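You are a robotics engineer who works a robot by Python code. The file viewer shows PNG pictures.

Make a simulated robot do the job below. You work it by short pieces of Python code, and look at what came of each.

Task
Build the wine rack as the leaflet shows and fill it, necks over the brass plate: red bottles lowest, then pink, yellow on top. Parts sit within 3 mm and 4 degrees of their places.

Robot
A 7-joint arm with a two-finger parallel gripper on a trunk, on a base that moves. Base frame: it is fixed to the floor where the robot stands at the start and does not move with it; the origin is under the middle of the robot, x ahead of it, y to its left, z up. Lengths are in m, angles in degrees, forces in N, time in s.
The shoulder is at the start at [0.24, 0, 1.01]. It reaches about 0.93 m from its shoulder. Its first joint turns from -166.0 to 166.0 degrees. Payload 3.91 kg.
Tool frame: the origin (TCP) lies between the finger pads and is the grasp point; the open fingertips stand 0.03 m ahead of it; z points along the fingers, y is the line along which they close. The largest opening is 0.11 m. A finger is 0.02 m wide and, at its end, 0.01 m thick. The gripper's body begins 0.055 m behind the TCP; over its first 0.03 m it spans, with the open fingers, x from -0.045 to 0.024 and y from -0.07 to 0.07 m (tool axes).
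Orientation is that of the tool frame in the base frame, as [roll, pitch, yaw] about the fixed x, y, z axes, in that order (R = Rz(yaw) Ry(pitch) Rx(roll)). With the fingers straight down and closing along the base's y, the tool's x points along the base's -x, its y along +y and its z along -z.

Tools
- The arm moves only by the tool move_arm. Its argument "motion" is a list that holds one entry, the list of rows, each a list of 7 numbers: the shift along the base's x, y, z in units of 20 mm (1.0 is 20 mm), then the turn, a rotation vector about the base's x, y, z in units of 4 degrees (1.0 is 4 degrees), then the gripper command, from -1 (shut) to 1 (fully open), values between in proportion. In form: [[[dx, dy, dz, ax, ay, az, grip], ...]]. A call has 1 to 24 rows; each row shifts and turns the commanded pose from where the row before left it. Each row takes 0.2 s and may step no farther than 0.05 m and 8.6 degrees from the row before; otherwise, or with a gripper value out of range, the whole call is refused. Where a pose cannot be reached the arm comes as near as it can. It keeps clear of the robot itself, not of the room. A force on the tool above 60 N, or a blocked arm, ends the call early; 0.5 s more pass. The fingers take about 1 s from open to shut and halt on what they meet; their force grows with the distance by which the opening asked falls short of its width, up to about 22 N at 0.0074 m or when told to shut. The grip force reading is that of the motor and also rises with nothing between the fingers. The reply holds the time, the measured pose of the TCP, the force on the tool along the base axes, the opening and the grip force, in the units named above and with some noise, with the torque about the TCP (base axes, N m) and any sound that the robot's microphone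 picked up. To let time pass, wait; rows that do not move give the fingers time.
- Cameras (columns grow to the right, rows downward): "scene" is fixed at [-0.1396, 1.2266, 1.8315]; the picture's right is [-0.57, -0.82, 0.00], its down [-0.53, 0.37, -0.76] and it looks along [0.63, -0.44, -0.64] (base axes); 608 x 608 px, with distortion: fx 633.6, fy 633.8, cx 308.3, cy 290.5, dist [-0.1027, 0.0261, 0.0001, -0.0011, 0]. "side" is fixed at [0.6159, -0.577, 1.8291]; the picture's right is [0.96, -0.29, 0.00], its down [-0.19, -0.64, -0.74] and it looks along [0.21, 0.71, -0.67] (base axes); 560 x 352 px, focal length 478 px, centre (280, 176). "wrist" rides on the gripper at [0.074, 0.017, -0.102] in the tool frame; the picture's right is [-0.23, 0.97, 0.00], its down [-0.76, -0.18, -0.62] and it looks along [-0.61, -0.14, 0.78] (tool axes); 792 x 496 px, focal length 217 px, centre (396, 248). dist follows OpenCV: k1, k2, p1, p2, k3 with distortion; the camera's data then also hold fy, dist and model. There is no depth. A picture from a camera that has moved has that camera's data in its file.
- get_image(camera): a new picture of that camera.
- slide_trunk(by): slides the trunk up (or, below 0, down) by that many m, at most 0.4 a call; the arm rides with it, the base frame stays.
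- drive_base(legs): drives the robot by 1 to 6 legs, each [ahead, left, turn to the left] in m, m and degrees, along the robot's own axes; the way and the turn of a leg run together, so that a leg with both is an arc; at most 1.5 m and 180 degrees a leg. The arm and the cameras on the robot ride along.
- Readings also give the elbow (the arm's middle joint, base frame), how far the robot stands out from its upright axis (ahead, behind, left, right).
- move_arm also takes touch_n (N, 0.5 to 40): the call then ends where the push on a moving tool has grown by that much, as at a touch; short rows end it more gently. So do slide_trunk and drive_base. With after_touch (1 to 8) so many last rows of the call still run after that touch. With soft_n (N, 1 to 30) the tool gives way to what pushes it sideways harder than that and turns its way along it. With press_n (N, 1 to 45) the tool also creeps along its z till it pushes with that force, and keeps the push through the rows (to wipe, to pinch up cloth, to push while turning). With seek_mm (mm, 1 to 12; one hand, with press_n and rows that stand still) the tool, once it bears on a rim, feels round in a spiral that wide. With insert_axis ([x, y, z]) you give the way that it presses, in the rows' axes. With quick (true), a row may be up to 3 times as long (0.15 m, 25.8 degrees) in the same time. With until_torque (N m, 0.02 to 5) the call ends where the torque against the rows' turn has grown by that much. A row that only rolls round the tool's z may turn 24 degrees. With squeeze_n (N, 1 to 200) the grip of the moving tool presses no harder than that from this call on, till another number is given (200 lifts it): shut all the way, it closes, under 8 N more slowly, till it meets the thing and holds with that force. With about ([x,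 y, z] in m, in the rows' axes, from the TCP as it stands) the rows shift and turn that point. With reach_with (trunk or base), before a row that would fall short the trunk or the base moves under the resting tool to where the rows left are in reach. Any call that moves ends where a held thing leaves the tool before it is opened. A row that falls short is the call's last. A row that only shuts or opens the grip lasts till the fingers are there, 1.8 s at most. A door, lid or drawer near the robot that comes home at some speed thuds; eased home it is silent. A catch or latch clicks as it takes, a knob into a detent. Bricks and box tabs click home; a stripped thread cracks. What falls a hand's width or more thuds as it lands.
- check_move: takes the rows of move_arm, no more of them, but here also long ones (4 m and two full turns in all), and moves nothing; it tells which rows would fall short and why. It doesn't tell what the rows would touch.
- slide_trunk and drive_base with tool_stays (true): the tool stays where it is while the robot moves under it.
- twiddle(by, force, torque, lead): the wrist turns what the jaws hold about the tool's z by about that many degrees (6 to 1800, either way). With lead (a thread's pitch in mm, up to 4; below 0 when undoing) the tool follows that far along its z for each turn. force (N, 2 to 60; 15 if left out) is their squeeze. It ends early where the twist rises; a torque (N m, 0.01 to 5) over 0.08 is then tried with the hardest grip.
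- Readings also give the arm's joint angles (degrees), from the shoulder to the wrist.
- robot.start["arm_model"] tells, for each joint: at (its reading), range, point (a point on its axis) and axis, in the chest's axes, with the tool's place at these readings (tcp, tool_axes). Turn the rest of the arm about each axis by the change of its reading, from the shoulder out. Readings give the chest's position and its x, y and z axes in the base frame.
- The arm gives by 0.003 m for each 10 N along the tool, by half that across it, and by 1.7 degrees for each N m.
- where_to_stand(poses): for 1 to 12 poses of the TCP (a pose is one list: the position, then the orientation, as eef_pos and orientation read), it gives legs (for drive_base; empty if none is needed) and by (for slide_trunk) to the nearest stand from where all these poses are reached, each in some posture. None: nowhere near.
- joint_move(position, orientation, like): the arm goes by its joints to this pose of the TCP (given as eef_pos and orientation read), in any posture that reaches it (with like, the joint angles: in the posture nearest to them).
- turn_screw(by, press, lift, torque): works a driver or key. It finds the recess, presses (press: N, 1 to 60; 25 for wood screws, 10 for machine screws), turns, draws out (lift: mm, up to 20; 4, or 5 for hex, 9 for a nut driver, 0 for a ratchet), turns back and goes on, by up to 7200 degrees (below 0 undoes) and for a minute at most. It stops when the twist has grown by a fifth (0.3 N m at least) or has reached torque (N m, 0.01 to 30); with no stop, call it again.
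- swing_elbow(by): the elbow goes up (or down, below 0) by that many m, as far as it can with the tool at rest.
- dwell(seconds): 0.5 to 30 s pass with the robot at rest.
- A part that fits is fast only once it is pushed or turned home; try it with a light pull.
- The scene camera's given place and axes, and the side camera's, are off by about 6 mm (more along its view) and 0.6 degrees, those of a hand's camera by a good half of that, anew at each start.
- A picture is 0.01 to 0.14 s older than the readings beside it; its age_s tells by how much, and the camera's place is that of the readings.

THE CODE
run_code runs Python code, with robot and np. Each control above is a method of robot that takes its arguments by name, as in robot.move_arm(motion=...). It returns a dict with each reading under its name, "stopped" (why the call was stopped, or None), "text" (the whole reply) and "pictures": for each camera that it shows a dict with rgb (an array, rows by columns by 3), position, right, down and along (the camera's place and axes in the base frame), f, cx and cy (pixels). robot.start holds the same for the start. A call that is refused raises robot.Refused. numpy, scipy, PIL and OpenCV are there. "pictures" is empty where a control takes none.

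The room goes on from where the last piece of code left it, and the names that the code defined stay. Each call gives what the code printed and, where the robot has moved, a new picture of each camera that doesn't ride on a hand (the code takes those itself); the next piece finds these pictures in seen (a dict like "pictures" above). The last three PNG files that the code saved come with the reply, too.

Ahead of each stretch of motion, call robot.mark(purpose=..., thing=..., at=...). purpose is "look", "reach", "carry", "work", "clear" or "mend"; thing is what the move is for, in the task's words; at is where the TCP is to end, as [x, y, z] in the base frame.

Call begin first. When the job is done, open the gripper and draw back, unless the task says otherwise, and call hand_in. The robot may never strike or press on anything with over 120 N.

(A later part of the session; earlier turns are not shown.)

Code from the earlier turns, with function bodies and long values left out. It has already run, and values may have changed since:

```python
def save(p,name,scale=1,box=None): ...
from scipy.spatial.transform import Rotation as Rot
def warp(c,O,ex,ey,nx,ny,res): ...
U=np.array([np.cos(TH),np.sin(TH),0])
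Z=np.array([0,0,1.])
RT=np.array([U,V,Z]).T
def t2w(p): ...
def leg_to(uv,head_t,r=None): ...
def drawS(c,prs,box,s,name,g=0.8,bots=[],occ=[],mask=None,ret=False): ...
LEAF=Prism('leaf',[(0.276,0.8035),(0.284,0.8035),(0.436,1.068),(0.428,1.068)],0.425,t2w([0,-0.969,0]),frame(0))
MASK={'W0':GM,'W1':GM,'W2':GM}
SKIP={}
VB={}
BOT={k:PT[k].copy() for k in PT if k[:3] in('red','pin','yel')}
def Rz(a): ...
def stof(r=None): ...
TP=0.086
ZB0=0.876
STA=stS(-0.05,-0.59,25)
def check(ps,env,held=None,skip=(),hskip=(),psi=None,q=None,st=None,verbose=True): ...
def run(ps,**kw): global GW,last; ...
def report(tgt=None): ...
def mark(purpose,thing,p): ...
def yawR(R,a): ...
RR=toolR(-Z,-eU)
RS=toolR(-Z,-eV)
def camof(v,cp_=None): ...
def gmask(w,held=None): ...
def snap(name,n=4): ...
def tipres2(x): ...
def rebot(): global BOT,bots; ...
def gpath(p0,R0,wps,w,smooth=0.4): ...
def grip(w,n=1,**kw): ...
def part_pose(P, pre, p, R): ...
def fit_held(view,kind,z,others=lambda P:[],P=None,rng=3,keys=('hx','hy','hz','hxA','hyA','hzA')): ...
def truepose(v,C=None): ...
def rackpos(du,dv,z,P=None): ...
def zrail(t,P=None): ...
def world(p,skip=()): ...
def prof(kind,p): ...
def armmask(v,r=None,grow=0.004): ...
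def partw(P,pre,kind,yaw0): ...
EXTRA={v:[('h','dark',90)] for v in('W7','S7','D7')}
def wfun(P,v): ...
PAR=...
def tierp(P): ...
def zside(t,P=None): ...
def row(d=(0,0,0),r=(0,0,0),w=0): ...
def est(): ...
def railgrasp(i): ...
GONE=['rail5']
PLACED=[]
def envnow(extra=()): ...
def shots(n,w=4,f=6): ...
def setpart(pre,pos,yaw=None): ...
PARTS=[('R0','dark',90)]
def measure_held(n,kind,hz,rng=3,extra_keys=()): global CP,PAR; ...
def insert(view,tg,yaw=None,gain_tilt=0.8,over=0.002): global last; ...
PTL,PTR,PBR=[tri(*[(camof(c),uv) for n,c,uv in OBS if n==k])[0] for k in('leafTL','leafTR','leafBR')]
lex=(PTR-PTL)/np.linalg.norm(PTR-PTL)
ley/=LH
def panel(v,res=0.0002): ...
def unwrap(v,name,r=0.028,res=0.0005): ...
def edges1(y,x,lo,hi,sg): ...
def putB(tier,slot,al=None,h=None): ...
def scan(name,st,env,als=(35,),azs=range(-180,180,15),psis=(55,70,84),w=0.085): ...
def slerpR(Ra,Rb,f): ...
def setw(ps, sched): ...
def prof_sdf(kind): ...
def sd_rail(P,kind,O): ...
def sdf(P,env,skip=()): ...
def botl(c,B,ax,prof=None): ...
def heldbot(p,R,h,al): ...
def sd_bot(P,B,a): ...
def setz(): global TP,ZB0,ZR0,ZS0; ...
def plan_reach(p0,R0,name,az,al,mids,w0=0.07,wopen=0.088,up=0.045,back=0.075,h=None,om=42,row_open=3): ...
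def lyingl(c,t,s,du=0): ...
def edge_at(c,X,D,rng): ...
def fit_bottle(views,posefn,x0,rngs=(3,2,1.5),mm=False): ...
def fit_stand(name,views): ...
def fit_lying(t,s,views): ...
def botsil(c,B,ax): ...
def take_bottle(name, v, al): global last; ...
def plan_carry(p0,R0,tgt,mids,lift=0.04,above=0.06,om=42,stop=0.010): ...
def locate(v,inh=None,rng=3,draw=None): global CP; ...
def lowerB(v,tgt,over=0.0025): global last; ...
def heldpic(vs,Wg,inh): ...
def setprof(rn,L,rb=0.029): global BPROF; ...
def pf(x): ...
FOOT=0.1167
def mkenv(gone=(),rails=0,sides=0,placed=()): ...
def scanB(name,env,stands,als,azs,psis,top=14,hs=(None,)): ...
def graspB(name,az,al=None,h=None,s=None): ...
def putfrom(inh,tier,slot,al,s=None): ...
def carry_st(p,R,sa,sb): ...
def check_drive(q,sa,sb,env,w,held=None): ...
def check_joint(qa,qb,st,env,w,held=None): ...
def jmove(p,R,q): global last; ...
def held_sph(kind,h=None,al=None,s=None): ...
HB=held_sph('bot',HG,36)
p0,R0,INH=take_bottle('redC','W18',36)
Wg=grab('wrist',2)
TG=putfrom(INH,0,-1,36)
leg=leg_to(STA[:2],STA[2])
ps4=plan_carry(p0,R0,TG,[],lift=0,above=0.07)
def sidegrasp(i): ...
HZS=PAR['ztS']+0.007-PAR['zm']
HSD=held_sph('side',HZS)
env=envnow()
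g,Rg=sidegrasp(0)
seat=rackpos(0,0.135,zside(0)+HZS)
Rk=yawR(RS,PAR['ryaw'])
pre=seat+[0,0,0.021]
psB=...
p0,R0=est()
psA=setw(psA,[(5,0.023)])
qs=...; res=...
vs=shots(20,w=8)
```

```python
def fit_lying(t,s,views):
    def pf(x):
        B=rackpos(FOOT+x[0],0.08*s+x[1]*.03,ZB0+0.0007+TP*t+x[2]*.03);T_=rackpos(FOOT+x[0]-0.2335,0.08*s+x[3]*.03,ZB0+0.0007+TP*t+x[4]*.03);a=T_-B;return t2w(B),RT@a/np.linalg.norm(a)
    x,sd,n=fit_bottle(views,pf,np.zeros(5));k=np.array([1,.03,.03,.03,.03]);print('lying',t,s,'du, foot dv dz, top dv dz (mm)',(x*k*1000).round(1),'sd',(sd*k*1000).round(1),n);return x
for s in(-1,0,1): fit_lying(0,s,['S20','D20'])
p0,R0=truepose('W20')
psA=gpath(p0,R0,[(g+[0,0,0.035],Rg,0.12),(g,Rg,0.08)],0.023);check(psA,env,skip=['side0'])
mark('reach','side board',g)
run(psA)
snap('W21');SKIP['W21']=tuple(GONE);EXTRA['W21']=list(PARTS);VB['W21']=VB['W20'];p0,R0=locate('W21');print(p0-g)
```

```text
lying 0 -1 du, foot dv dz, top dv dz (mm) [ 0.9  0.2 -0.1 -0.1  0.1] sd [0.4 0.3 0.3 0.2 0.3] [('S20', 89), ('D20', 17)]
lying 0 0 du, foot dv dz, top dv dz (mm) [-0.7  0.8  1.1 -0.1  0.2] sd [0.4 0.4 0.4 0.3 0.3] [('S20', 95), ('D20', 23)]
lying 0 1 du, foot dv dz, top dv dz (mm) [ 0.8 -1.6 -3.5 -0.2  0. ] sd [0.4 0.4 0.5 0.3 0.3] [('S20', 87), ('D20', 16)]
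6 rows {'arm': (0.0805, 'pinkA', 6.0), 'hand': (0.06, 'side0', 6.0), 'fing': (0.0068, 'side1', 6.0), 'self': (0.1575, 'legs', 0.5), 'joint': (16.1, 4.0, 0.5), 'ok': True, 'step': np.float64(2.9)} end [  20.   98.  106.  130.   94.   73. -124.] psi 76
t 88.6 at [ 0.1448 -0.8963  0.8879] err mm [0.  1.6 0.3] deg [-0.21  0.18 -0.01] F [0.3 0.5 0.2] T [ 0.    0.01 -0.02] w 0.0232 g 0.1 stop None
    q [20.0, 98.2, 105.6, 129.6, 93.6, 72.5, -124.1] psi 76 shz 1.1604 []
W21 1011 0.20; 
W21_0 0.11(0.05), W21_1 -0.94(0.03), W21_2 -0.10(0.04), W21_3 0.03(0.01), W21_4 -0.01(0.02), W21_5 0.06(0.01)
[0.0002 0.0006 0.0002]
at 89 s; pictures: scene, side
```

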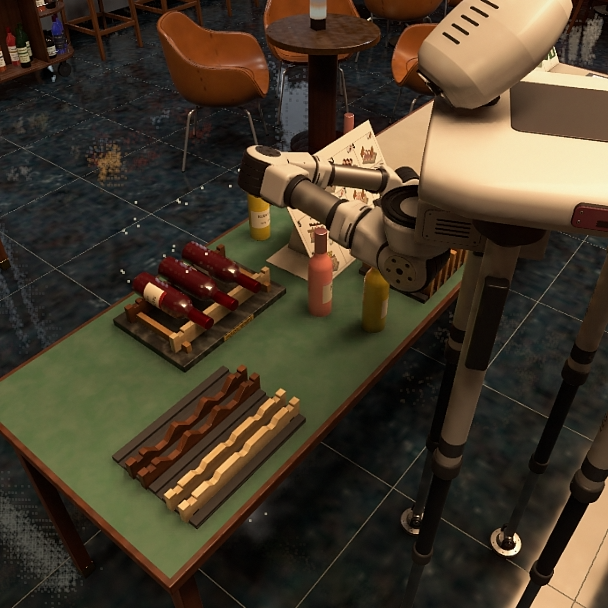

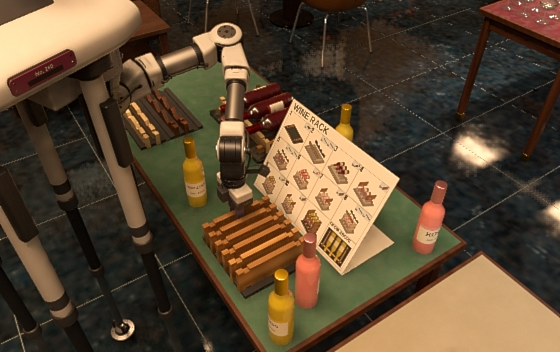

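```python
def carry_side(p0,R0,g,tier,sg,mids):
    hz=p0[2]-PAR['zm'];seat=rackpos(p0[0]-g[0],0.135*sg,zside(tier)+hz);Rk=yawR(RS,PAR['ryaw']);pre=seat+[0,0,0.018]
    wps=[(p0+[0,0,0.075],R0,0.14)]+[(m,Rk,0.23) for m in mids]+[(pre+[-0.008,-0.008,0.075],Rk,0.23),(pre+[0,0,0.025],Rk,0.14),(pre,Rk,0.07)]
    return gpath(p0,R0,wps,0.0),hz,seat
psB,hz,seat=carry_side(p0,R0,g,0,1,[[0.17,-0.87,1.11],[0.25,-0.75,1.15],[0.35,-0.58,1.125]])
GONE.append('side0')
for psi in(None,90): res,_=check(psB,envnow(),held=HSD,hskip=['table','trayS'],psi=psi)
assert res['arm'][0]>0.025 and res['held'][0]>0.004
print('held vs bottles',check(psB,{k:v for k,v in envnow().items() if k[:3] in('pin','yel','lea')},held=HSD,verbose=False)[0]['held'])
last=robot.move_arm(motion=[grip(0)]);report()
mark('carry','side board',seat)
run(psB)
vs=measure_held(22,'side',hz,extra_keys=['R0u','R0v','R1u','R1v','R1yaw'])
print('target',rackpos(0,0.135,zside(0)))
drawS(camof(vs[0]),wfun(PAR,vs[0]),(0,0,792,400),1.9,'a.png',g=0.7,bots=VB[vs[0]],occ=[LEAF],mask=MASK[vs[0]])
drawS(camof(vs[1]),wfun(PAR,vs[1]),(105,235,295,380),6,'b.png',g=0.7,bots=VB[vs[1]],occ=[LEAF],mask=MASK[vs[1]])
```

```text
25 rows {'arm': (0.0807, 'pinkA', 0.0), 'hand': (0.0612, 'side1', 0.0), 'fing': (0.0104, 'side1', 0.0), 'self': (0.1311, 'torso', 6.5), 'joint': (5.8, 6.0, 16.0), 'held': (0.0053, 'R1', 25.0), 'heldself': (0.142, '', 0.5), 'ok': True, 'step': np.float64(7.4)} end [-42.  82.  83.  91.  98.  98. -23.] psi 101
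25 rows {'arm': (0.0561, 'pinkA', 2.0), 'hand': (0.0612, 'side1', 0.0), 'fing': (0.0104, 'side1', 0.0), 'self': (0.1309, 'torso', 6.5), 'joint': (12.2, 6.0, 11.0), 'held': (0.0053, 'R1', 25.0), 'heldself': (0.142, '', 0.5), 'ok': True, 'step': np.float64(7.9)} end [-43.  90.  90.  91.  90.  90. -23.] psi 90
held vs bottles (0.0231, 'pinkA', 12.5)
t 89.4 at [ 0.1449 -0.8963  0.8879] F [ 0.2 -0.1 -0.9] T [ 0.02 -0.05 -0.02] w 0.0138 g 21.6 stop None
    q [20.0, 98.2, 105.6, 129.6, 93.6, 72.5, -124.1] psi 76 shz 1.1604 []
t 95.1 at [ 0.4626 -0.3813  0.9532] err mm [-0.8 -2.4 -0.8] deg [-0.14 -0.05  0.02] F [-0.2 -0.6 -0.5] T [-0.   -0.05  0.  ] w 0.0138 g 22.0 stop None
    q [-42.5, 90.6, 91.0, 90.9, 89.3, 89.0, -23.4] psi 89 shz 1.1615 []
W22 538 0.13; S22 1417 0.15; D22 984 0.08; 
hu 0.4633(0.43), hv -0.3807(0.33), hz 0.8708(0.44), hyaw 0.1158(0.11), huA -0.3285(0.14), hvA -0.1681(0.22), R0u 0.5412(0.33), R0v -0.5130(0.28), R1u 0.3865(0.29), R1v -0.5139(0.28), R1yaw 0.0769(0.06)
W22_0 0.54(0.33), W22_1 0.90(0.27), W22_2 0.59(0.27), W22_3 0.01(0.03), W22_4 0.00(0.03), W22_5 -0.00(0.03)
target [ 0.4632 -0.3789  0.8535]
at 95 s; pictures: scene, side, a.png, b.png
```

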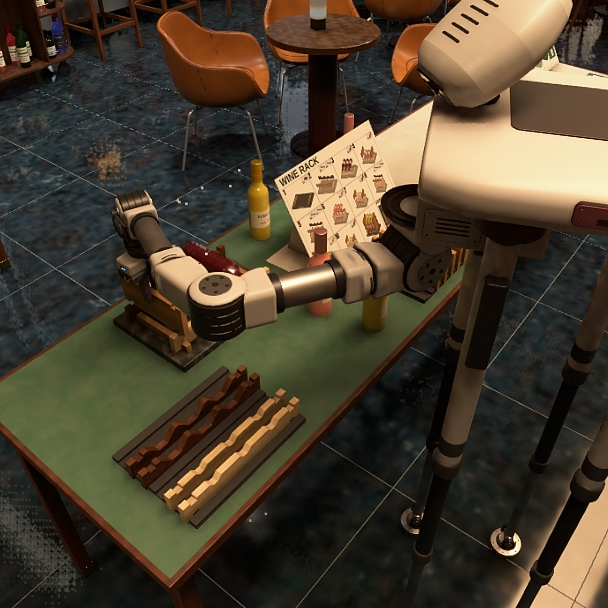

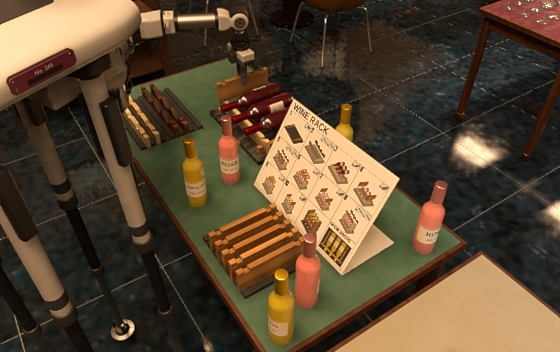

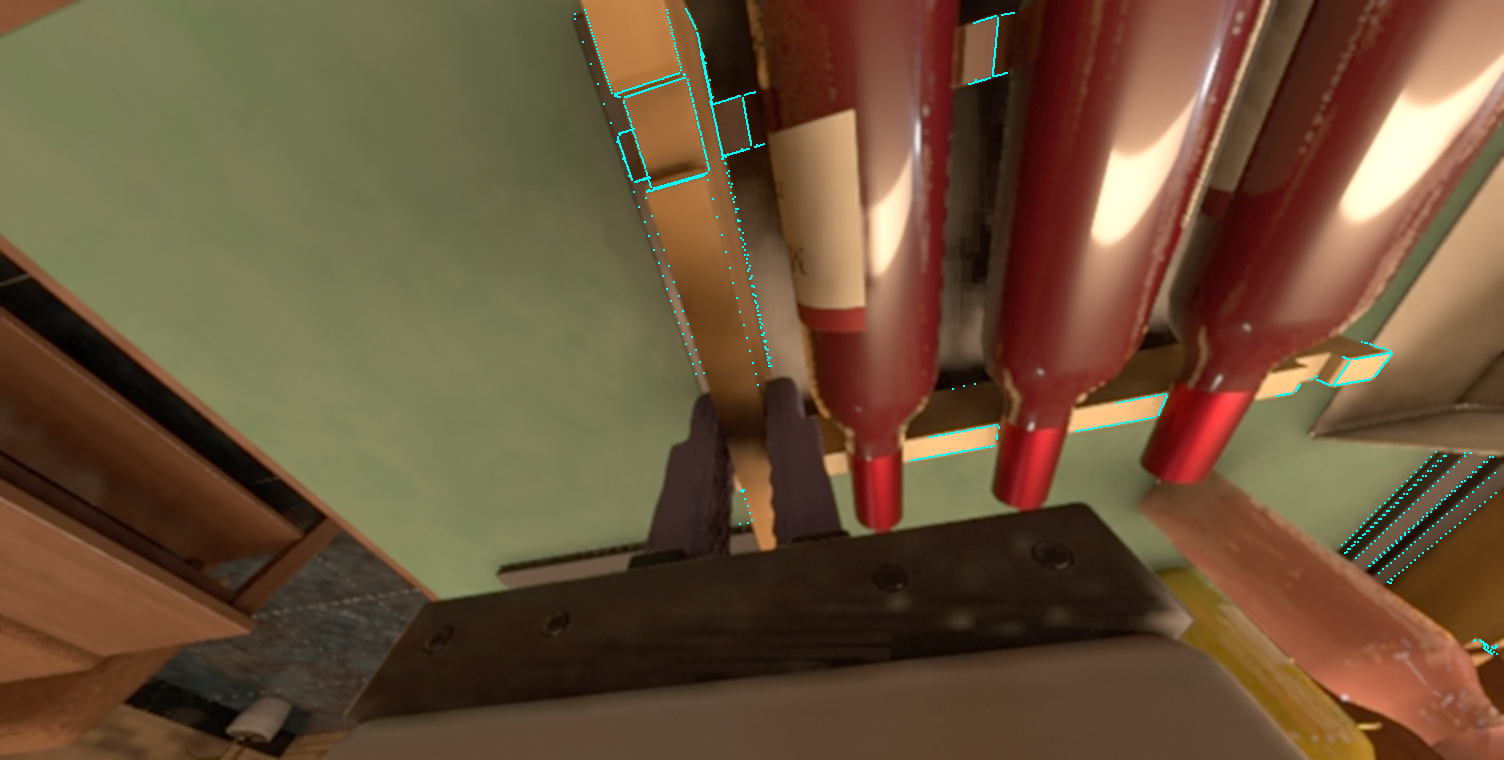

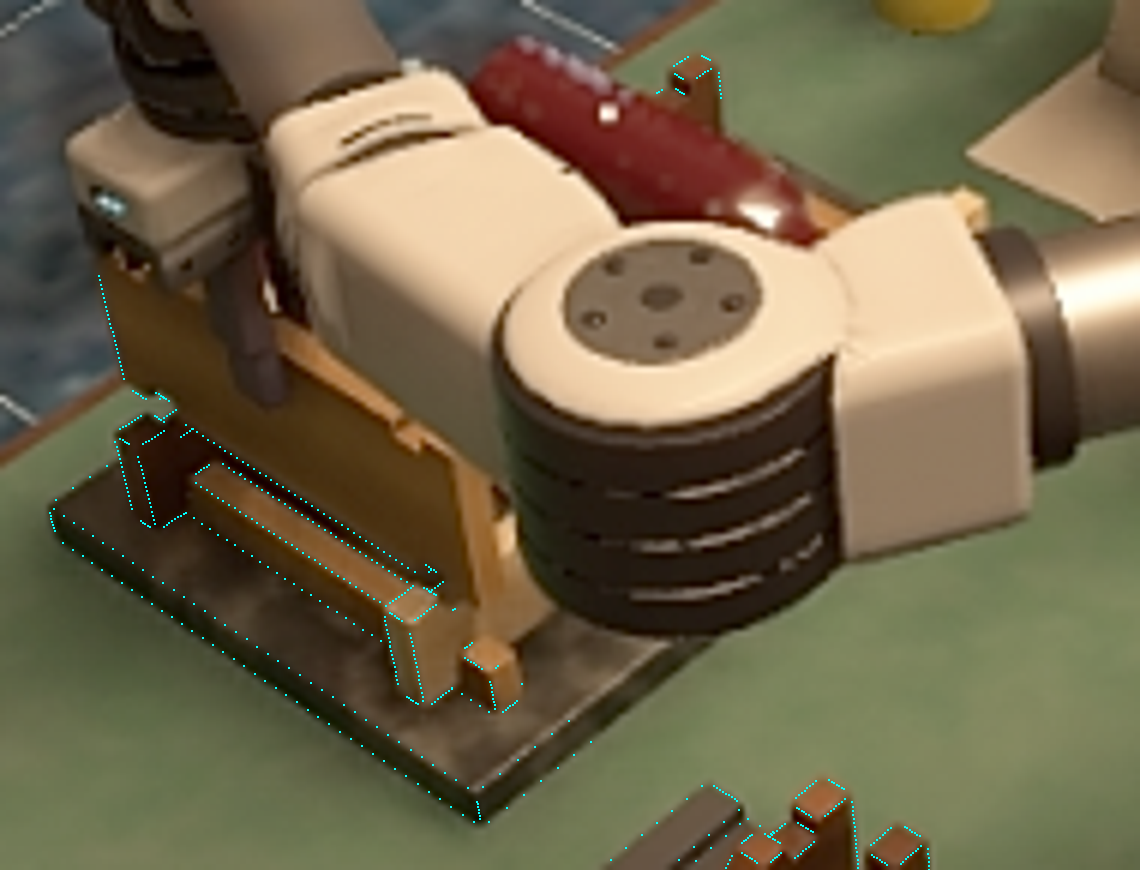

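```python
def endpt(pre,sg,along,half):
    a=np.radians(PAR[pre+'yaw']);d=np.array([np.cos(a),np.sin(a)]) if along=='u' else np.array([-np.sin(a),np.cos(a)])
    return np.array([PAR[pre+'u'],PAR[pre+'v']])+sg*half*d
def side_target(tier,sg):
    b,f=endpt('R%d'%(2*tier),sg,'v',0.135),endpt('R%d'%(2*tier+1),sg,'v',0.135);n=rackpos(0,0.135*sg,zside(tier))
    m=0.7*(b+f)/2+0.3*n[:2];yaw=0.6*np.degrees(np.arctan2(*(b-f)[::-1]))+0.4*PAR['ryaw'];print('target',m,yaw,'nominal',n)
    return np.r_[m,n[2]],yaw
def rail_target(tier,sg):
    l,r=endpt('S%d'%(2*tier-2),sg,'u',0.0775),endpt('S%d'%(2*tier-1),sg,'u',0.0775);n=rackpos(0.0775*sg,0,zrail(tier))
    m=0.7*(l+r)/2+0.3*n[:2];yaw=0.6*np.degrees(np.arctan2(-(l-r)[0],(l-r)[1]))+0.4*PAR['ryaw'];print('target',m,yaw,'nominal',n)
    return np.r_[m,n[2]],yaw
def insert(view,tg,yaw=None,gain_tilt=0.7,over=0.002,touch=5):
    global last
    yaw=PAR['ryaw'] if yaw is None else yaw
    p0,R0=truepose(view);h=np.array([PAR['hu'],PAR['hv'],PAR['hz']]);r=np.array([-PAR['huA']*gain_tilt,-PAR['hvA']*gain_tilt,yaw-PAR['hyaw']])
    d=tg-(p0+Rot.from_rotvec(np.radians(r)).as_matrix()@(h-p0));print('shift',d*1000,'turn',r)
    dz0=-max(0,min(0.004,-d[2]-0.014));n=int(np.ceil(-(d[2]-over-dz0)/0.004))
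    rw=[row([d[0],d[1],dz0],r)]+[row([0,0,(d[2]-over-dz0)/n])]*n+[row()]
    last=robot.move_arm(motion=[rw],touch_n=touch);p,R=report((p0+d,Rot.from_rotvec(np.radians(r)).as_matrix()@R0));return p0+d
goal=insert('W22',*side_target(0,1))
vs=measure_held(23,'side',hz)
```

```text
target [ 0.4635 -0.3786] 0.24826806770213233 nominal [ 0.4632 -0.3789  0.8535]
shift [  0.3611   1.7956 -17.288 ] turn [0.2299 0.1177 0.1325]
t 96.5 at [ 0.4633 -0.3771  0.9365] err mm [-0.2  1.4  0. ] deg [ 0.16  0.13 -0.06] F [-1.3 -0.5  1. ] T [-0.04 -0.09  0.02] w 0.0138 g 21.8 stop None
    q [-42.3, 89.5, 92.5, 90.4, 90.6, 87.8, -23.2] psi 89 shz 1.1617 []
W23 530 0.13; S23 1377 0.14; D23 976 0.08; 
hu 0.4633(0.32), hv -0.3780(0.28), hz 0.8533(0.43), hyaw 0.1193(0.12), huA -0.0155(0.16), hvA -0.0117(0.23)
W23_0 0.05(0.16), W23_1 -1.13(0.15), W23_2 0.07(0.16), W23_3 -0.02(0.03), W23_4 -0.01(0.03), W23_5 -0.02(0.03)
at 97 s; pictures: scene, side
```

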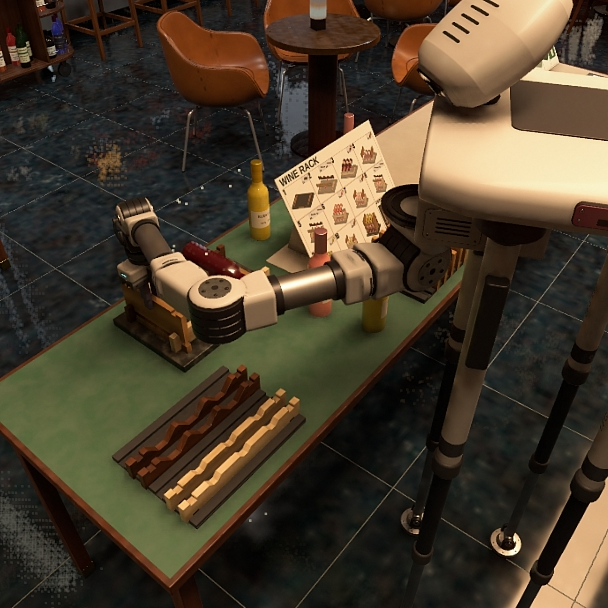

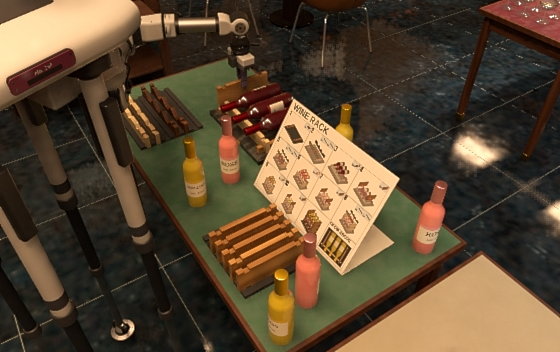

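```python
def placed_part(pre,kind):
    PARTS.append((pre,kind,0 if kind=='side' else 90));setpart(pre,[PAR['hu'],PAR['hv'],PAR['hz']],PAR['hyaw'])
def wshot(n):
    v='W%d'%n;snap(v);SKIP[v]=tuple(GONE);EXTRA[v]=list(PARTS)
    VB[v]=[(t2w([b[0],b[1],PAR['zt']]),Z) for k,b in BOT.items() if k not in GONE]+[(t2w([PAR['ru']+0.116,PAR['rv']+0.08*s,ZB0+TP*t]),-U) for t,s in PLACED]
    return locate(v)
placed_part('S0','side');NS=1
p0,R0=truepose('W23');p0=p0-[0,0,0.001];g,Rg=sidegrasp(1);env=envnow()
psA=gpath(p0,R0,[(p0+[0,0,0.045],R0,0.12),([0.36,-0.55,1.07],Rg,0.23),([0.25,-0.72,1.10],Rg,0.23),([0.17,-0.87,1.06],Rg,0.23),(g+[0,0,0.075],Rg,0.2),(g+[0,0,0.035],Rg,0.13),(g,Rg,0.08)],0.023)
for psi in(None,88): res,qs=check(psA,env,skip=['S0','side1'],psi=psi)
assert res['arm'][0]>0.02 and res['hand'][0]>0.02
print(check(psA,{k:v for k,v in env.items() if k[:3] in('pin','yel','lea')},verbose=False)[0]['fing'])
mark('clear','side board',p0+[0,0,0.045])
last=robot.move_arm(motion=[grip(0.023)]);report()
mark('reach','side board',g)
run(psA)
p0,R0=wshot(24);print(p0-g)
```

```text
24 rows {'arm': (0.0958, 'pinkA', 24.0), 'hand': (0.06, 'S0', 0.0), 'fing': (0.0068, 'side2', 24.0), 'self': (0.1352, 'torso', 15.5), 'joint': (11.9, 2.0, 16.0), 'ok': True, 'step': np.float64(8.3)} end [  26.  100.  107.  124.   91.   70. -124.] psi 73
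24 rows {'arm': (0.0408, 'pinkA', 24.0), 'hand': (0.06, 'S0', 0.0), 'fing': (0.0068, 'side2', 24.0), 'self': (0.1351, 'torso', 15.5), 'joint': (14.1, 4.0, 13.5), 'ok': True, 'step': np.float64(8.2)} end [  23.   87.  100.  124.   98.   84. -123.] psi 88
(0.0306, 'pinkA', 12.5)
t 97.3 at [ 0.4633 -0.3784  0.9354] F [-0.1  0.4 -0.6] T [-0.02  0.01  0.02] w 0.0226 g 0.0 stop None
    q [-42.3, 89.5, 92.5, 90.5, 90.7, 87.7, -23.2] psi 89 shz 1.1616 []
t 102.5 at [ 0.145  -0.9326  0.8871] err mm [ 0.1  1.3 -0.5] deg [-0.27 -0.08 -0.05] F [ 0.   0.5 -0.3] T [ 0.    0.   -0.02] w 0.0226 g 0.0 stop None
    q [26.1, 99.0, 106.8, 123.8, 91.8, 70.9, -124.0] psi 74 shz 1.1637 []
W24 839 0.25; 
W24_0 0.33(0.06), W24_1 -0.58(0.05), W24_2 -0.54(0.05), W24_3 0.07(0.02), W24_4 0.03(0.03), W24_5 0.05(0.02)
[ 0.0004  0.0008 -0.001 ]
at 103 s; pictures: scene, side
```

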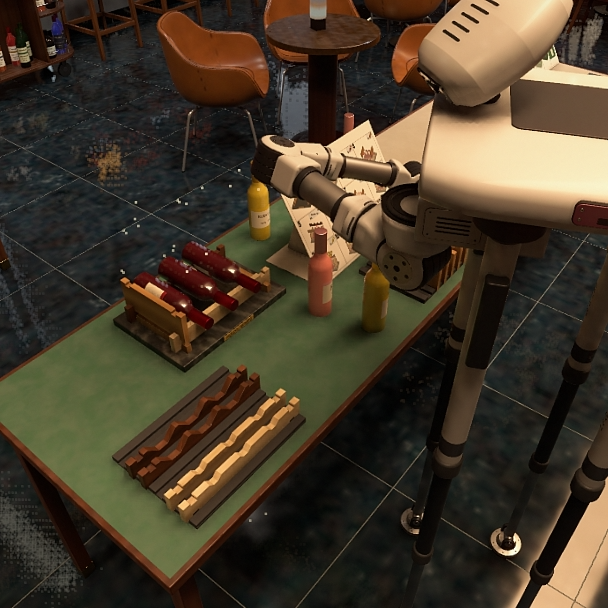

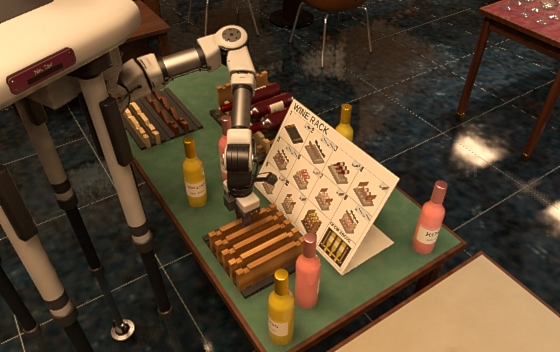

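```python
psB,hz,seat=carry_side(p0,R0,g,0,-1,[[0.17,-0.90,1.11],[0.23,-0.76,1.155],[0.33,-0.65,1.15],[0.43,-0.64,1.10]])
GONE.append('side1')
for psi in(None,88): res,_=check(psB,envnow(),held=HSD,hskip=['table','trayS'],psi=psi)
hb_=check(psB,{k:v for k,v in envnow().items() if k[:3] in('pin','yel','lea')},held=HSD,verbose=False)[0]['held'];print(hb_)
assert res['arm'][0]>0.02 and res['hand'][0]>0.02 and res['held'][0]>0.004 and hb_[0]>0.02
last=robot.move_arm(motion=[grip(0)]);report()
mark('carry','side board',seat)
run(psB)
vs=measure_held(25,'side',hz,extra_keys=['R0u','R0v','R1u','R1v','S0u','S0v','S0yaw'])
side_target(0,-1)
drawS(camof(vs[0]),wfun(PAR,vs[0]),(0,0,792,400),1.9,'a.png',g=0.7,bots=VB[vs[0]],occ=[LEAF],mask=MASK[vs[0]])
```

```text
23 rows {'arm': (0.0833, 'leaf', 23.0), 'hand': (0.0439, 'leaf', 19.0), 'fing': (0.0099, 'side2', 0.0), 'self': (0.1429, 'torso', 8.5), 'joint': (9.8, 6.0, 14.0), 'held': (0.0044, 'R1', 23.0), 'heldself': (0.156, '', 8.0), 'ok': True, 'step': np.float64(7.8)} end [-18.  87.  89. 100.  92.  92. -56.] psi 93
23 rows {'arm': (0.0668, 'pinkA', 2.0), 'hand': (0.0439, 'leaf', 19.0), 'fing': (0.0099, 'side2', 0.0), 'self': (0.1428, 'torso', 8.5), 'joint': (13.4, 6.0, 12.0), 'held': (0.0044, 'R1', 23.0), 'heldself': (0.156, '', 8.0), 'ok': True, 'step': np.float64(8.3)} end [-18.  91.  92. 100.  89.  88. -56.] psi 88
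(0.031, 'leaf', 0.0)
t 103.3 at [ 0.145  -0.9326  0.8871] F [ 0.5 -0.2  0.1] T [ 0.02 -0.01 -0.01] w 0.0136 g 22.0 stop None
    q [26.1, 99.0, 106.8, 123.8, 91.8, 70.9, -123.9] psi 74 shz 1.1637 []
t 108.2 at [ 0.4644 -0.6504  0.9528] err mm [ 0.2 -1.5 -0. ] deg [ 0.26 -0.2   0.1 ] F [-0.2 -0.2 -1.4] T [ 0.01 -0.03  0.  ] w 0.0136 g 22.0 stop None
    q [-17.8, 93.5, 93.6, 99.7, 87.4, 86.1, -56.7] psi 85 shz 1.162 []
W25 578 0.19; S25 1668 0.14; D25 924 0.09; 
hu 0.4635(0.36), hv -0.6498(0.24), hz 0.8707(0.42), hyaw 0.1332(0.11), huA 0.0198(0.11), hvA -0.0484(0.20), R0u 0.5409(0.34), R0v -0.5125(0.20), R1u 0.3870(0.20), R1v -0.5143(0.29), S0u 0.4640(0.28), S0v -0.3785(0.22), S0yaw 0.3160(0.13)
W25_0 -0.60(0.28), W25_1 0.29(0.20), W25_2 -0.62(0.18), W25_3 -0.01(0.03), W25_4 0.05(0.03), W25_5 -0.03(0.03)
target [ 0.4641 -0.6485] 0.46204655142722784 nominal [ 0.4639 -0.6489  0.8535]
at 108 s; pictures: scene, side, a.png
```

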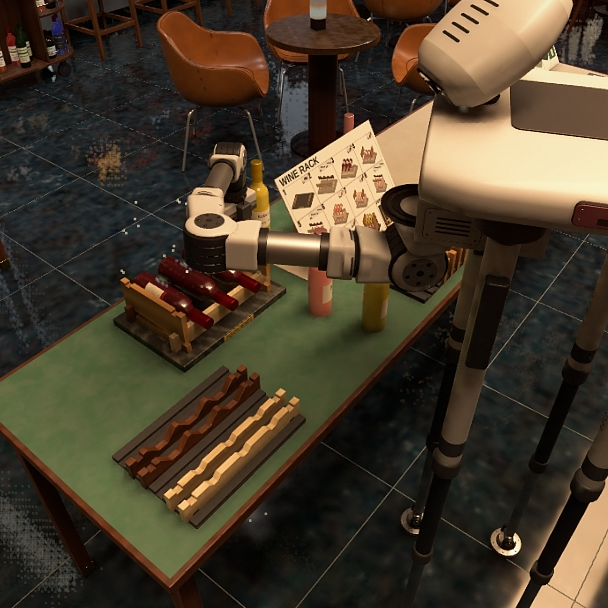

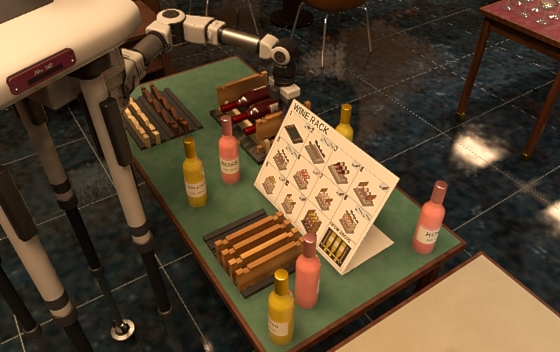

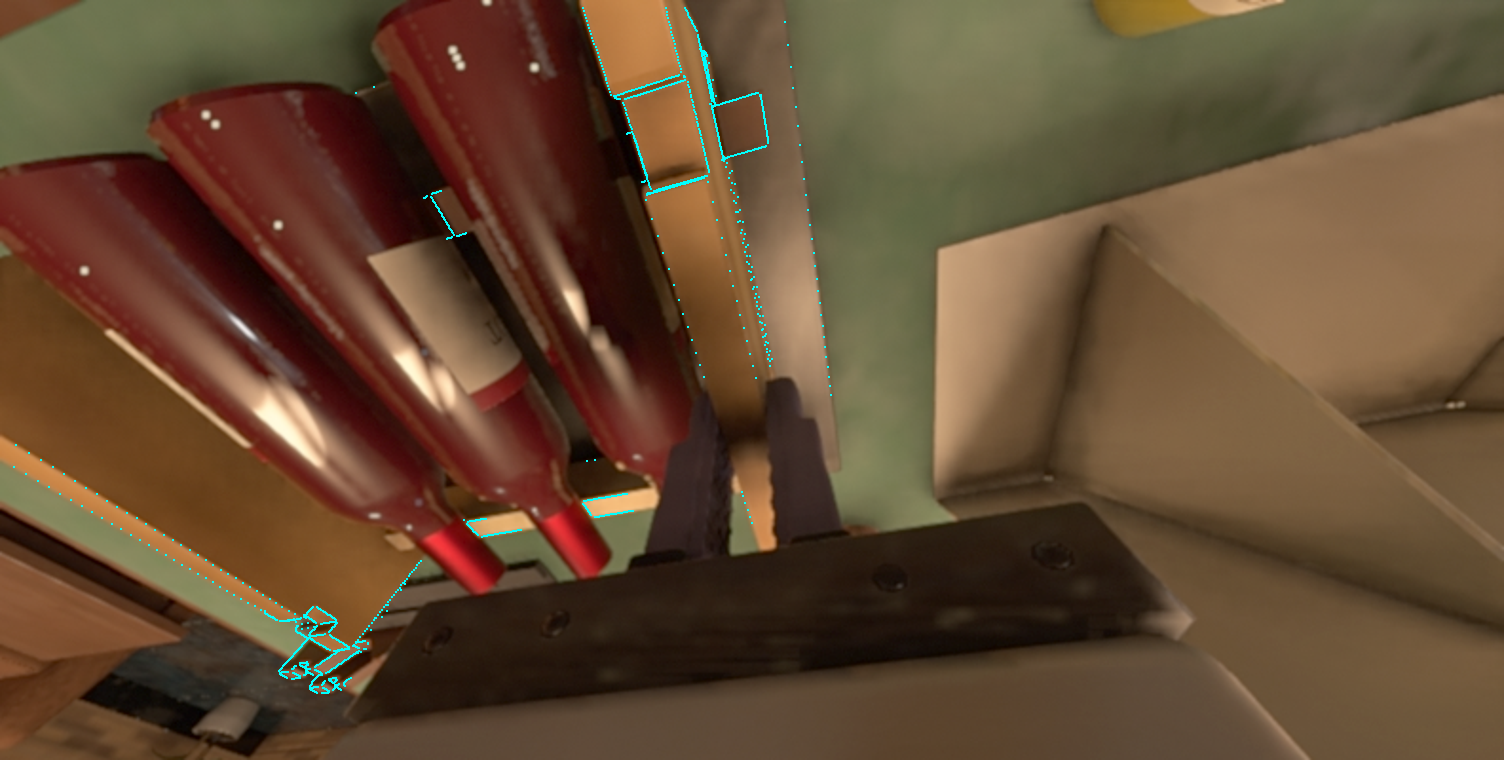

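```python
tg,yw=side_target(0,-1)
goal=insert('W25',tg,0.33)
vs=measure_held(26,'side',hz)
```

```text
target [ 0.4641 -0.6485] 0.46204655142722784 nominal [ 0.4639 -0.6489  0.8535]
shift [  0.6754   1.2999 -17.214 ] turn [-0.0139  0.0339  0.1968]
t 109.6 at [ 0.4646 -0.648   0.9361] err mm [0.2 0.7 1.1] deg [-0.08  0.11 -0.23] F [-2.2 -1.4  1. ] T [-0.08  0.07  0.01] w 0.0136 g 22.3 stop None
    q [-17.9, 92.2, 95.0, 99.3, 88.6, 84.8, -56.4] psi 85 shz 1.1621 []
W26 543 0.21; S26 1651 0.14; D26 914 0.09; 
hu 0.4635(0.31), hv -0.6485(0.27), hz 0.8530(0.46), hyaw 0.0857(0.10), huA -0.1986(0.14), hvA 0.0393(0.21)
W26_0 -0.64(0.18), W26_1 -0.41(0.15), W26_2 -1.55(0.15), W26_3 -0.03(0.03), W26_4 0.04(0.03), W26_5 0.03(0.02)
at 110 s; pictures: scene, side
```

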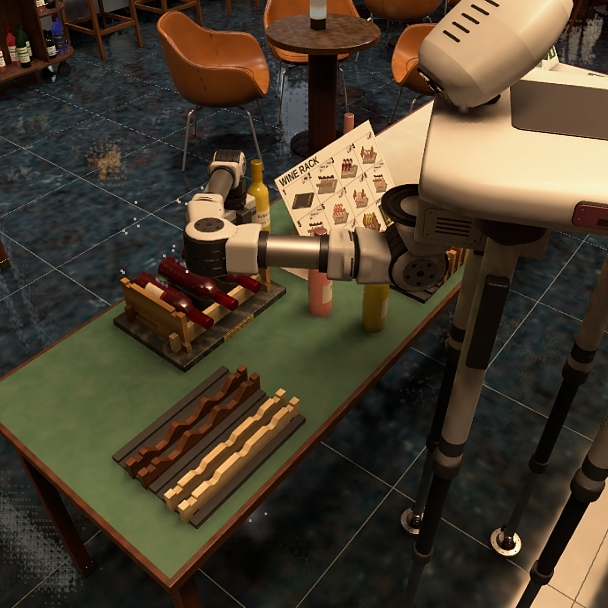

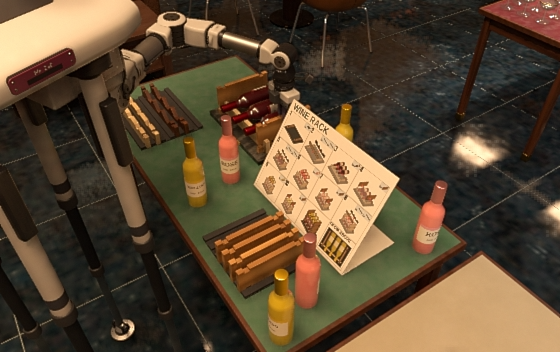

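```python
placed_part('S1','side');NS=2
def railgrasp(i):
    o=Rz(np.radians(PAR['lyaw']))@[i*PAR['lp'],0,0];return np.array([PAR['lu'],PAR['lv'],(0.8205 if i<3 else PAR['zrib']+0.0015)+0.03])+o,yawR(RR,PAR['lyaw'])
p0,R0=truepose('W26');p0=p0-[0,0,0.001];g,Rg=railgrasp(4);env=envnow()
psA=gpath(p0,R0,[(p0+[0,0,0.045],R0,0.12),([0.43,-0.57,1.015],slerpR(R0,Rg,0.2),0.22,42),([0.29,-0.33,0.995],slerpR(R0,Rg,0.85),0.23,42),(g+[0.005,-0.005,0.075],Rg,0.22),(g+[0,0,0.04],Rg,0.13),(g,Rg,0.08)],0.023)
for psi in(None,88): res,qs=check(psA,env,skip=['S1','rail4','trayL'],psi=psi)
assert res['arm'][0]>0.02 and res['hand'][0]>0.02 and res['fing'][0]>0.002
mark('clear','side board',p0+[0,0,0.045])
last=robot.move_arm(motion=[grip(0.023)]);report()
mark('reach','dark rail',g)
run(psA)
p0,R0=wshot(27);print(p0-g)
```

```text
20 rows {'arm': (0.0718, 'leaf', 0.0), 'hand': (0.0484, 'rail4', 20.0), 'fing': (0.007, 'rail3', 19.0), 'self': (0.0948, 'legs', 16.5), 'joint': (25.1, 6.0, 5.0), 'ok': True, 'step': np.float64(13.7)} end [-84.  86. 105. 114. 100.  78.  83.] psi 85
20 rows {'arm': (0.0718, 'leaf', 0.0), 'hand': (0.0484, 'rail4', 20.0), 'fing': (0.007, 'rail3', 19.0), 'self': (0.0928, 'legs', 17.0), 'joint': (22.7, 6.0, 6.0), 'ok': True, 'step': np.float64(13.7)} end [-85.  84. 103. 114. 101.  81.  84.] psi 88
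t 110.4 at [ 0.4654 -0.6458  0.9338] F [-0.4 -0.5 -0.3] T [ 0.03 -0.02  0.  ] w 0.0226 g 0.0 stop None
    q [-18.1, 92.2, 95.1, 99.3, 88.7, 84.7, -56.2] psi 85 shz 1.162 []
t 114.8 at [ 0.2185 -0.2467  0.8438] err mm [ 1.1  0.5 -0.4] deg [-0.28 -0.12 -0.08] F [0.1 0.2 0.5] T [0.01 0.02 0.01] w 0.0226 g 0.0 stop None
    q [-85.0, 81.7, 101.7, 114.2, 102.2, 82.7, 84.3] psi 91 shz 1.16 []
W27 1254 0.18; 
W27_0 -0.63(0.06), W27_1 0.42(0.06), W27_2 0.63(0.05), W27_3 -0.05(0.02), W27_4 -0.03(0.03), W27_5 -0.03(0.02)
[0.0006 0.0008 0.0002]
at 115 s; pictures: scene, side
```

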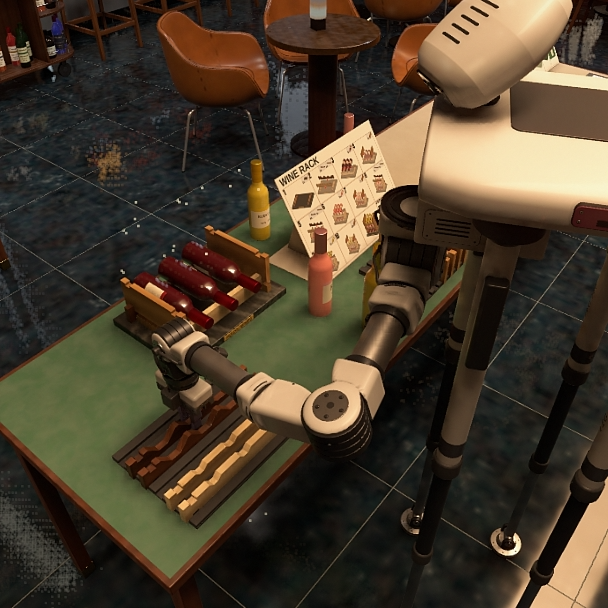

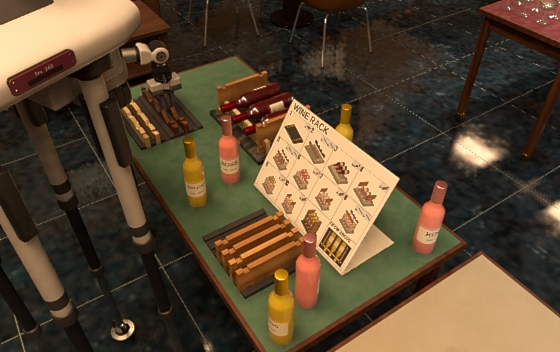

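```python
def carry_rail(p0,R0,g,tier,sg):
    hz=p0[2]-PAR['zm'];seat=rackpos(0.0775*sg,p0[1]-g[1],zrail(tier)+hz);Rk=yawR(RR,PAR['ryaw']);pre=seat+[0,0,0.019];zc=seat[2]+0.055
    m1=np.array([0.285 if sg>0 else 0.25,-0.30 if sg>0 else -0.31,zc])
    wps=[(p0+[0,0,0.055],R0,0.13),(m1,Rk,0.23),(np.r_[pre[:2]+0.15*(m1[:2]-pre[:2]),zc],Rk,0.23),(pre+[0,0,0.018],Rk,0.14),(pre,Rk,0.07)]
    return gpath(p0,R0,wps,0.0),hz,seat
def far_clear(ps,held,keys=('pin','yel','lea','S0','S1','S2','S3','S4','S5'),cut=3):
    e={k:v for k,v in envnow().items() if k[:3] in keys};r=check(ps[:-cut],e,held=held,verbose=False)[0];print('far',r['held'],r['hand'],r['fing']);return min(r['held'][0],r['hand'][0])
psB,hz,seat=carry_rail(p0,R0,g,1,1);GONE.append('rail4');HR=held_sph('rail',hz)
res,_=check(psB,envnow(),held=HR,hskip=['table','trayL']);fc=far_clear(psB,HR)
assert res['arm'][0]>0.02 and res['hand'][0]>0.02 and res['held'][0]>0.001 and fc>0.012
last=robot.move_arm(motion=[grip(0)]);report()
mark('carry','dark rail',seat)
run(psB)
vs=measure_held(28,'dark',hz,extra_keys=['S0u','S0v','S0yaw','S0uA','S1u','S1v','S1yaw','S1uA'])
rail_target(1,1)
drawS(camof(vs[0]),wfun(PAR,vs[0]),(0,0,792,400),1.9,'a.png',g=0.7,bots=VB[vs[0]],occ=[LEAF],mask=MASK[vs[0]])
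drawS(camof(vs[1]),wfun(PAR,vs[1]),(105,215,295,380),6,'b.png',g=0.7,bots=VB[vs[1]],occ=[LEAF],mask=MASK[vs[1]])
```

```text
17 rows {'arm': (0.1146, 'rail3', 0.0), 'hand': (0.05, 'rail3', 0.0), 'fing': (0.0006, 'trayL', 0.0), 'self': (0.0907, 'legs', 0.5), 'joint': (20.8, 6.0, 7.5), 'held': (0.0029, 'S1', 17.0), 'heldself': (0.163, '', 10.5), 'ok': True, 'step': np.float64(6.8)} end [-23.  91.  88.  80.  90.  92.  57.] psi 91
far (0.027, 'S0', 14.0) (0.1274, 'S0', 4.5) (0.0474, 'S0', 9.0)
t 115.8 at [ 0.2185 -0.2466  0.8439] F [0.  0.  0.3] T [ 0.04 -0.    0.  ] w 0.0132 g 21.8 stop None
    q [-85.0, 81.7, 101.6, 114.2, 102.1, 82.7, 84.3] psi 91 shz 1.16 []
t 119.5 at [ 0.5407 -0.5127  0.9714] err mm [-0.4  0.2  0.6] deg [ 0.16  0.07 -0.08] F [ 0.2  0.5 -0.6] T [ 0.01 -0.01  0.  ] w 0.0132 g 21.5 stop None
    q [-22.2, 91.6, 89.8, 79.9, 88.6, 90.7, 57.4] psi 89 shz 1.1625 []
W28 1412 0.15; S28 1563 0.14; D28 923 0.09; 
hu 0.5413(0.30), hv -0.5133(0.27), hz 0.9317(0.40), hyaw -0.0513(0.16), huA 0.2259(0.21), hvA 0.3351(0.25), S0u 0.4648(0.46), S0v -0.3787(0.47), S0yaw 0.1992(0.19), S0uA 0.1327(0.33), S1u 0.4641(0.87), S1v -0.6474(0.80), S1yaw 0.0552(0.37), S1uA -0.0471(0.38)
W28_0 0.66(0.13), W28_1 -0.00(0.26), W28_2 0.06(0.29), W28_3 0.02(0.02), W28_4 0.02(0.03), W28_5 -0.00(0.02)
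target [ 0.5417 -0.5131] -0.03241046027878891 nominal [ 0.5411 -0.5137  0.9128]
at 120 s; pictures: scene, side, a.png, b.png
```

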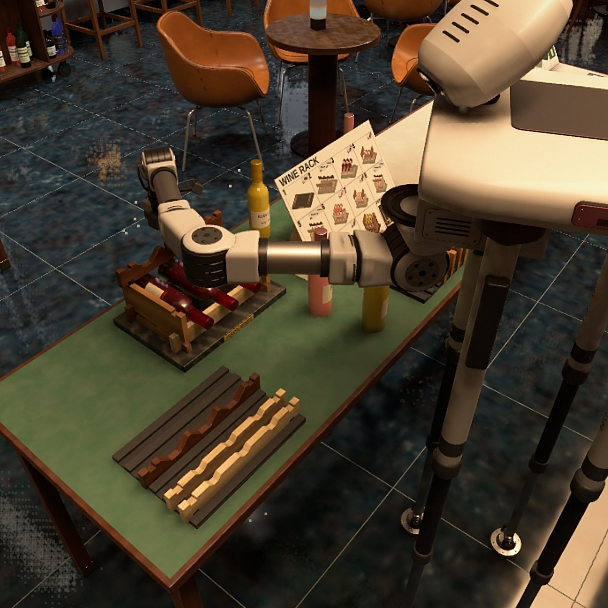

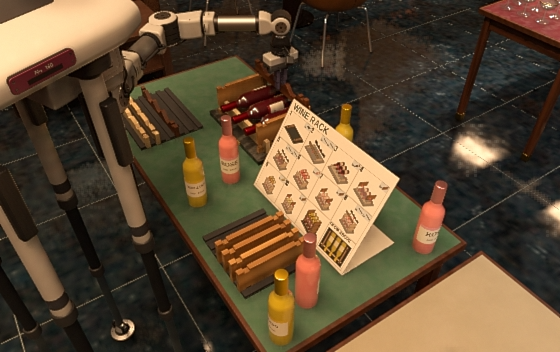

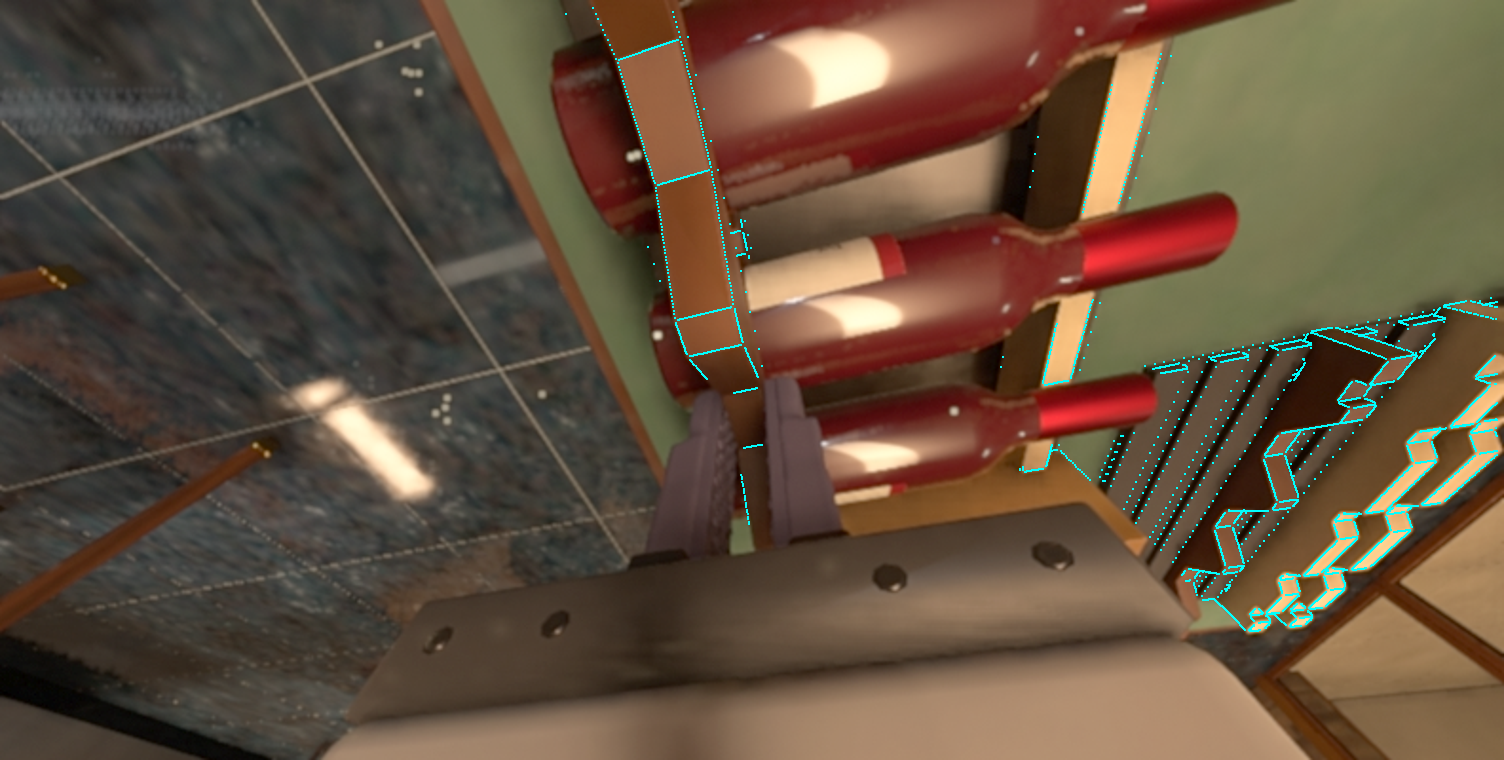

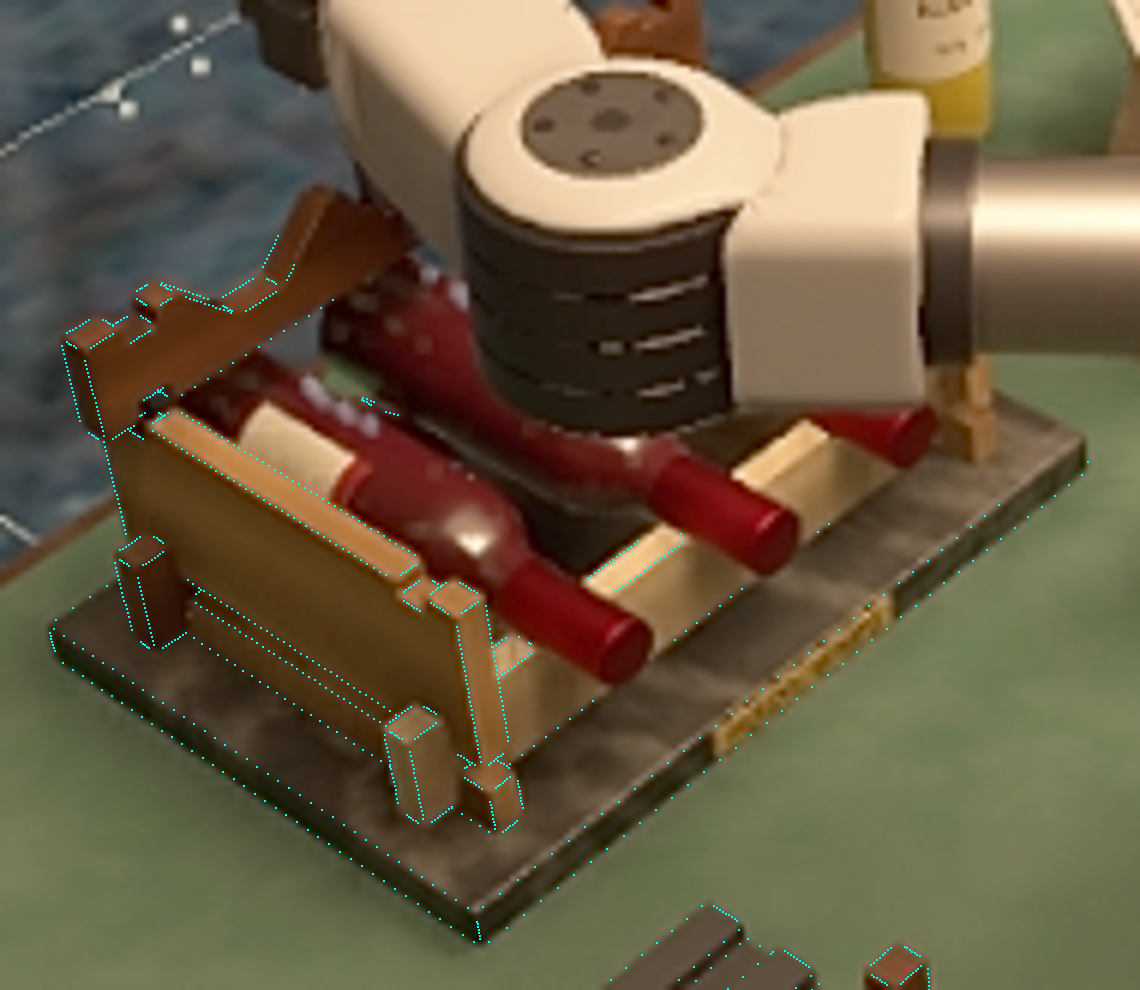

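```python
goal=insert('W28',np.array([0.5414,-0.5133,zrail(1)]),0.07)
vs=measure_held(29,'dark',hz)
```

```text
shift [ -0.0747   0.0806 -18.9104] turn [-0.1581 -0.2346  0.1213]
t 121.2 at [ 0.5395 -0.5128  0.9576] err mm [-1.8 -0.3  5.1] deg [ 0.34 -0.01  0.32] F [0.6 0.5 0.1] T [ 0.02 -0.02  0.01] w 0.0132 g 22.1 stop stopped in row 6: the force on the tool changed by as much as was asked; the commanded pose now lies on the row's line, as far along as the tool got
    q [-22.3, 90.7, 90.8, 80.3, 89.6, 89.4, 56.7] psi 89 shz 1.1624 []
W29 1303 0.15; S29 1546 0.14; D29 914 0.09; 
hu 0.5412(0.30), hv -0.5135(0.28), hz 0.9175(0.42), hyaw 0.1123(0.15), huA 1.0784(0.22), hvA 0.0980(0.24)
W29_0 1.28(0.14), W29_1 -0.34(0.27), W29_2 0.00(0.30), W29_3 0.01(0.02), W29_4 -0.02(0.03), W29_5 -0.01(0.02)
at 121 s; pictures: scene, side
```

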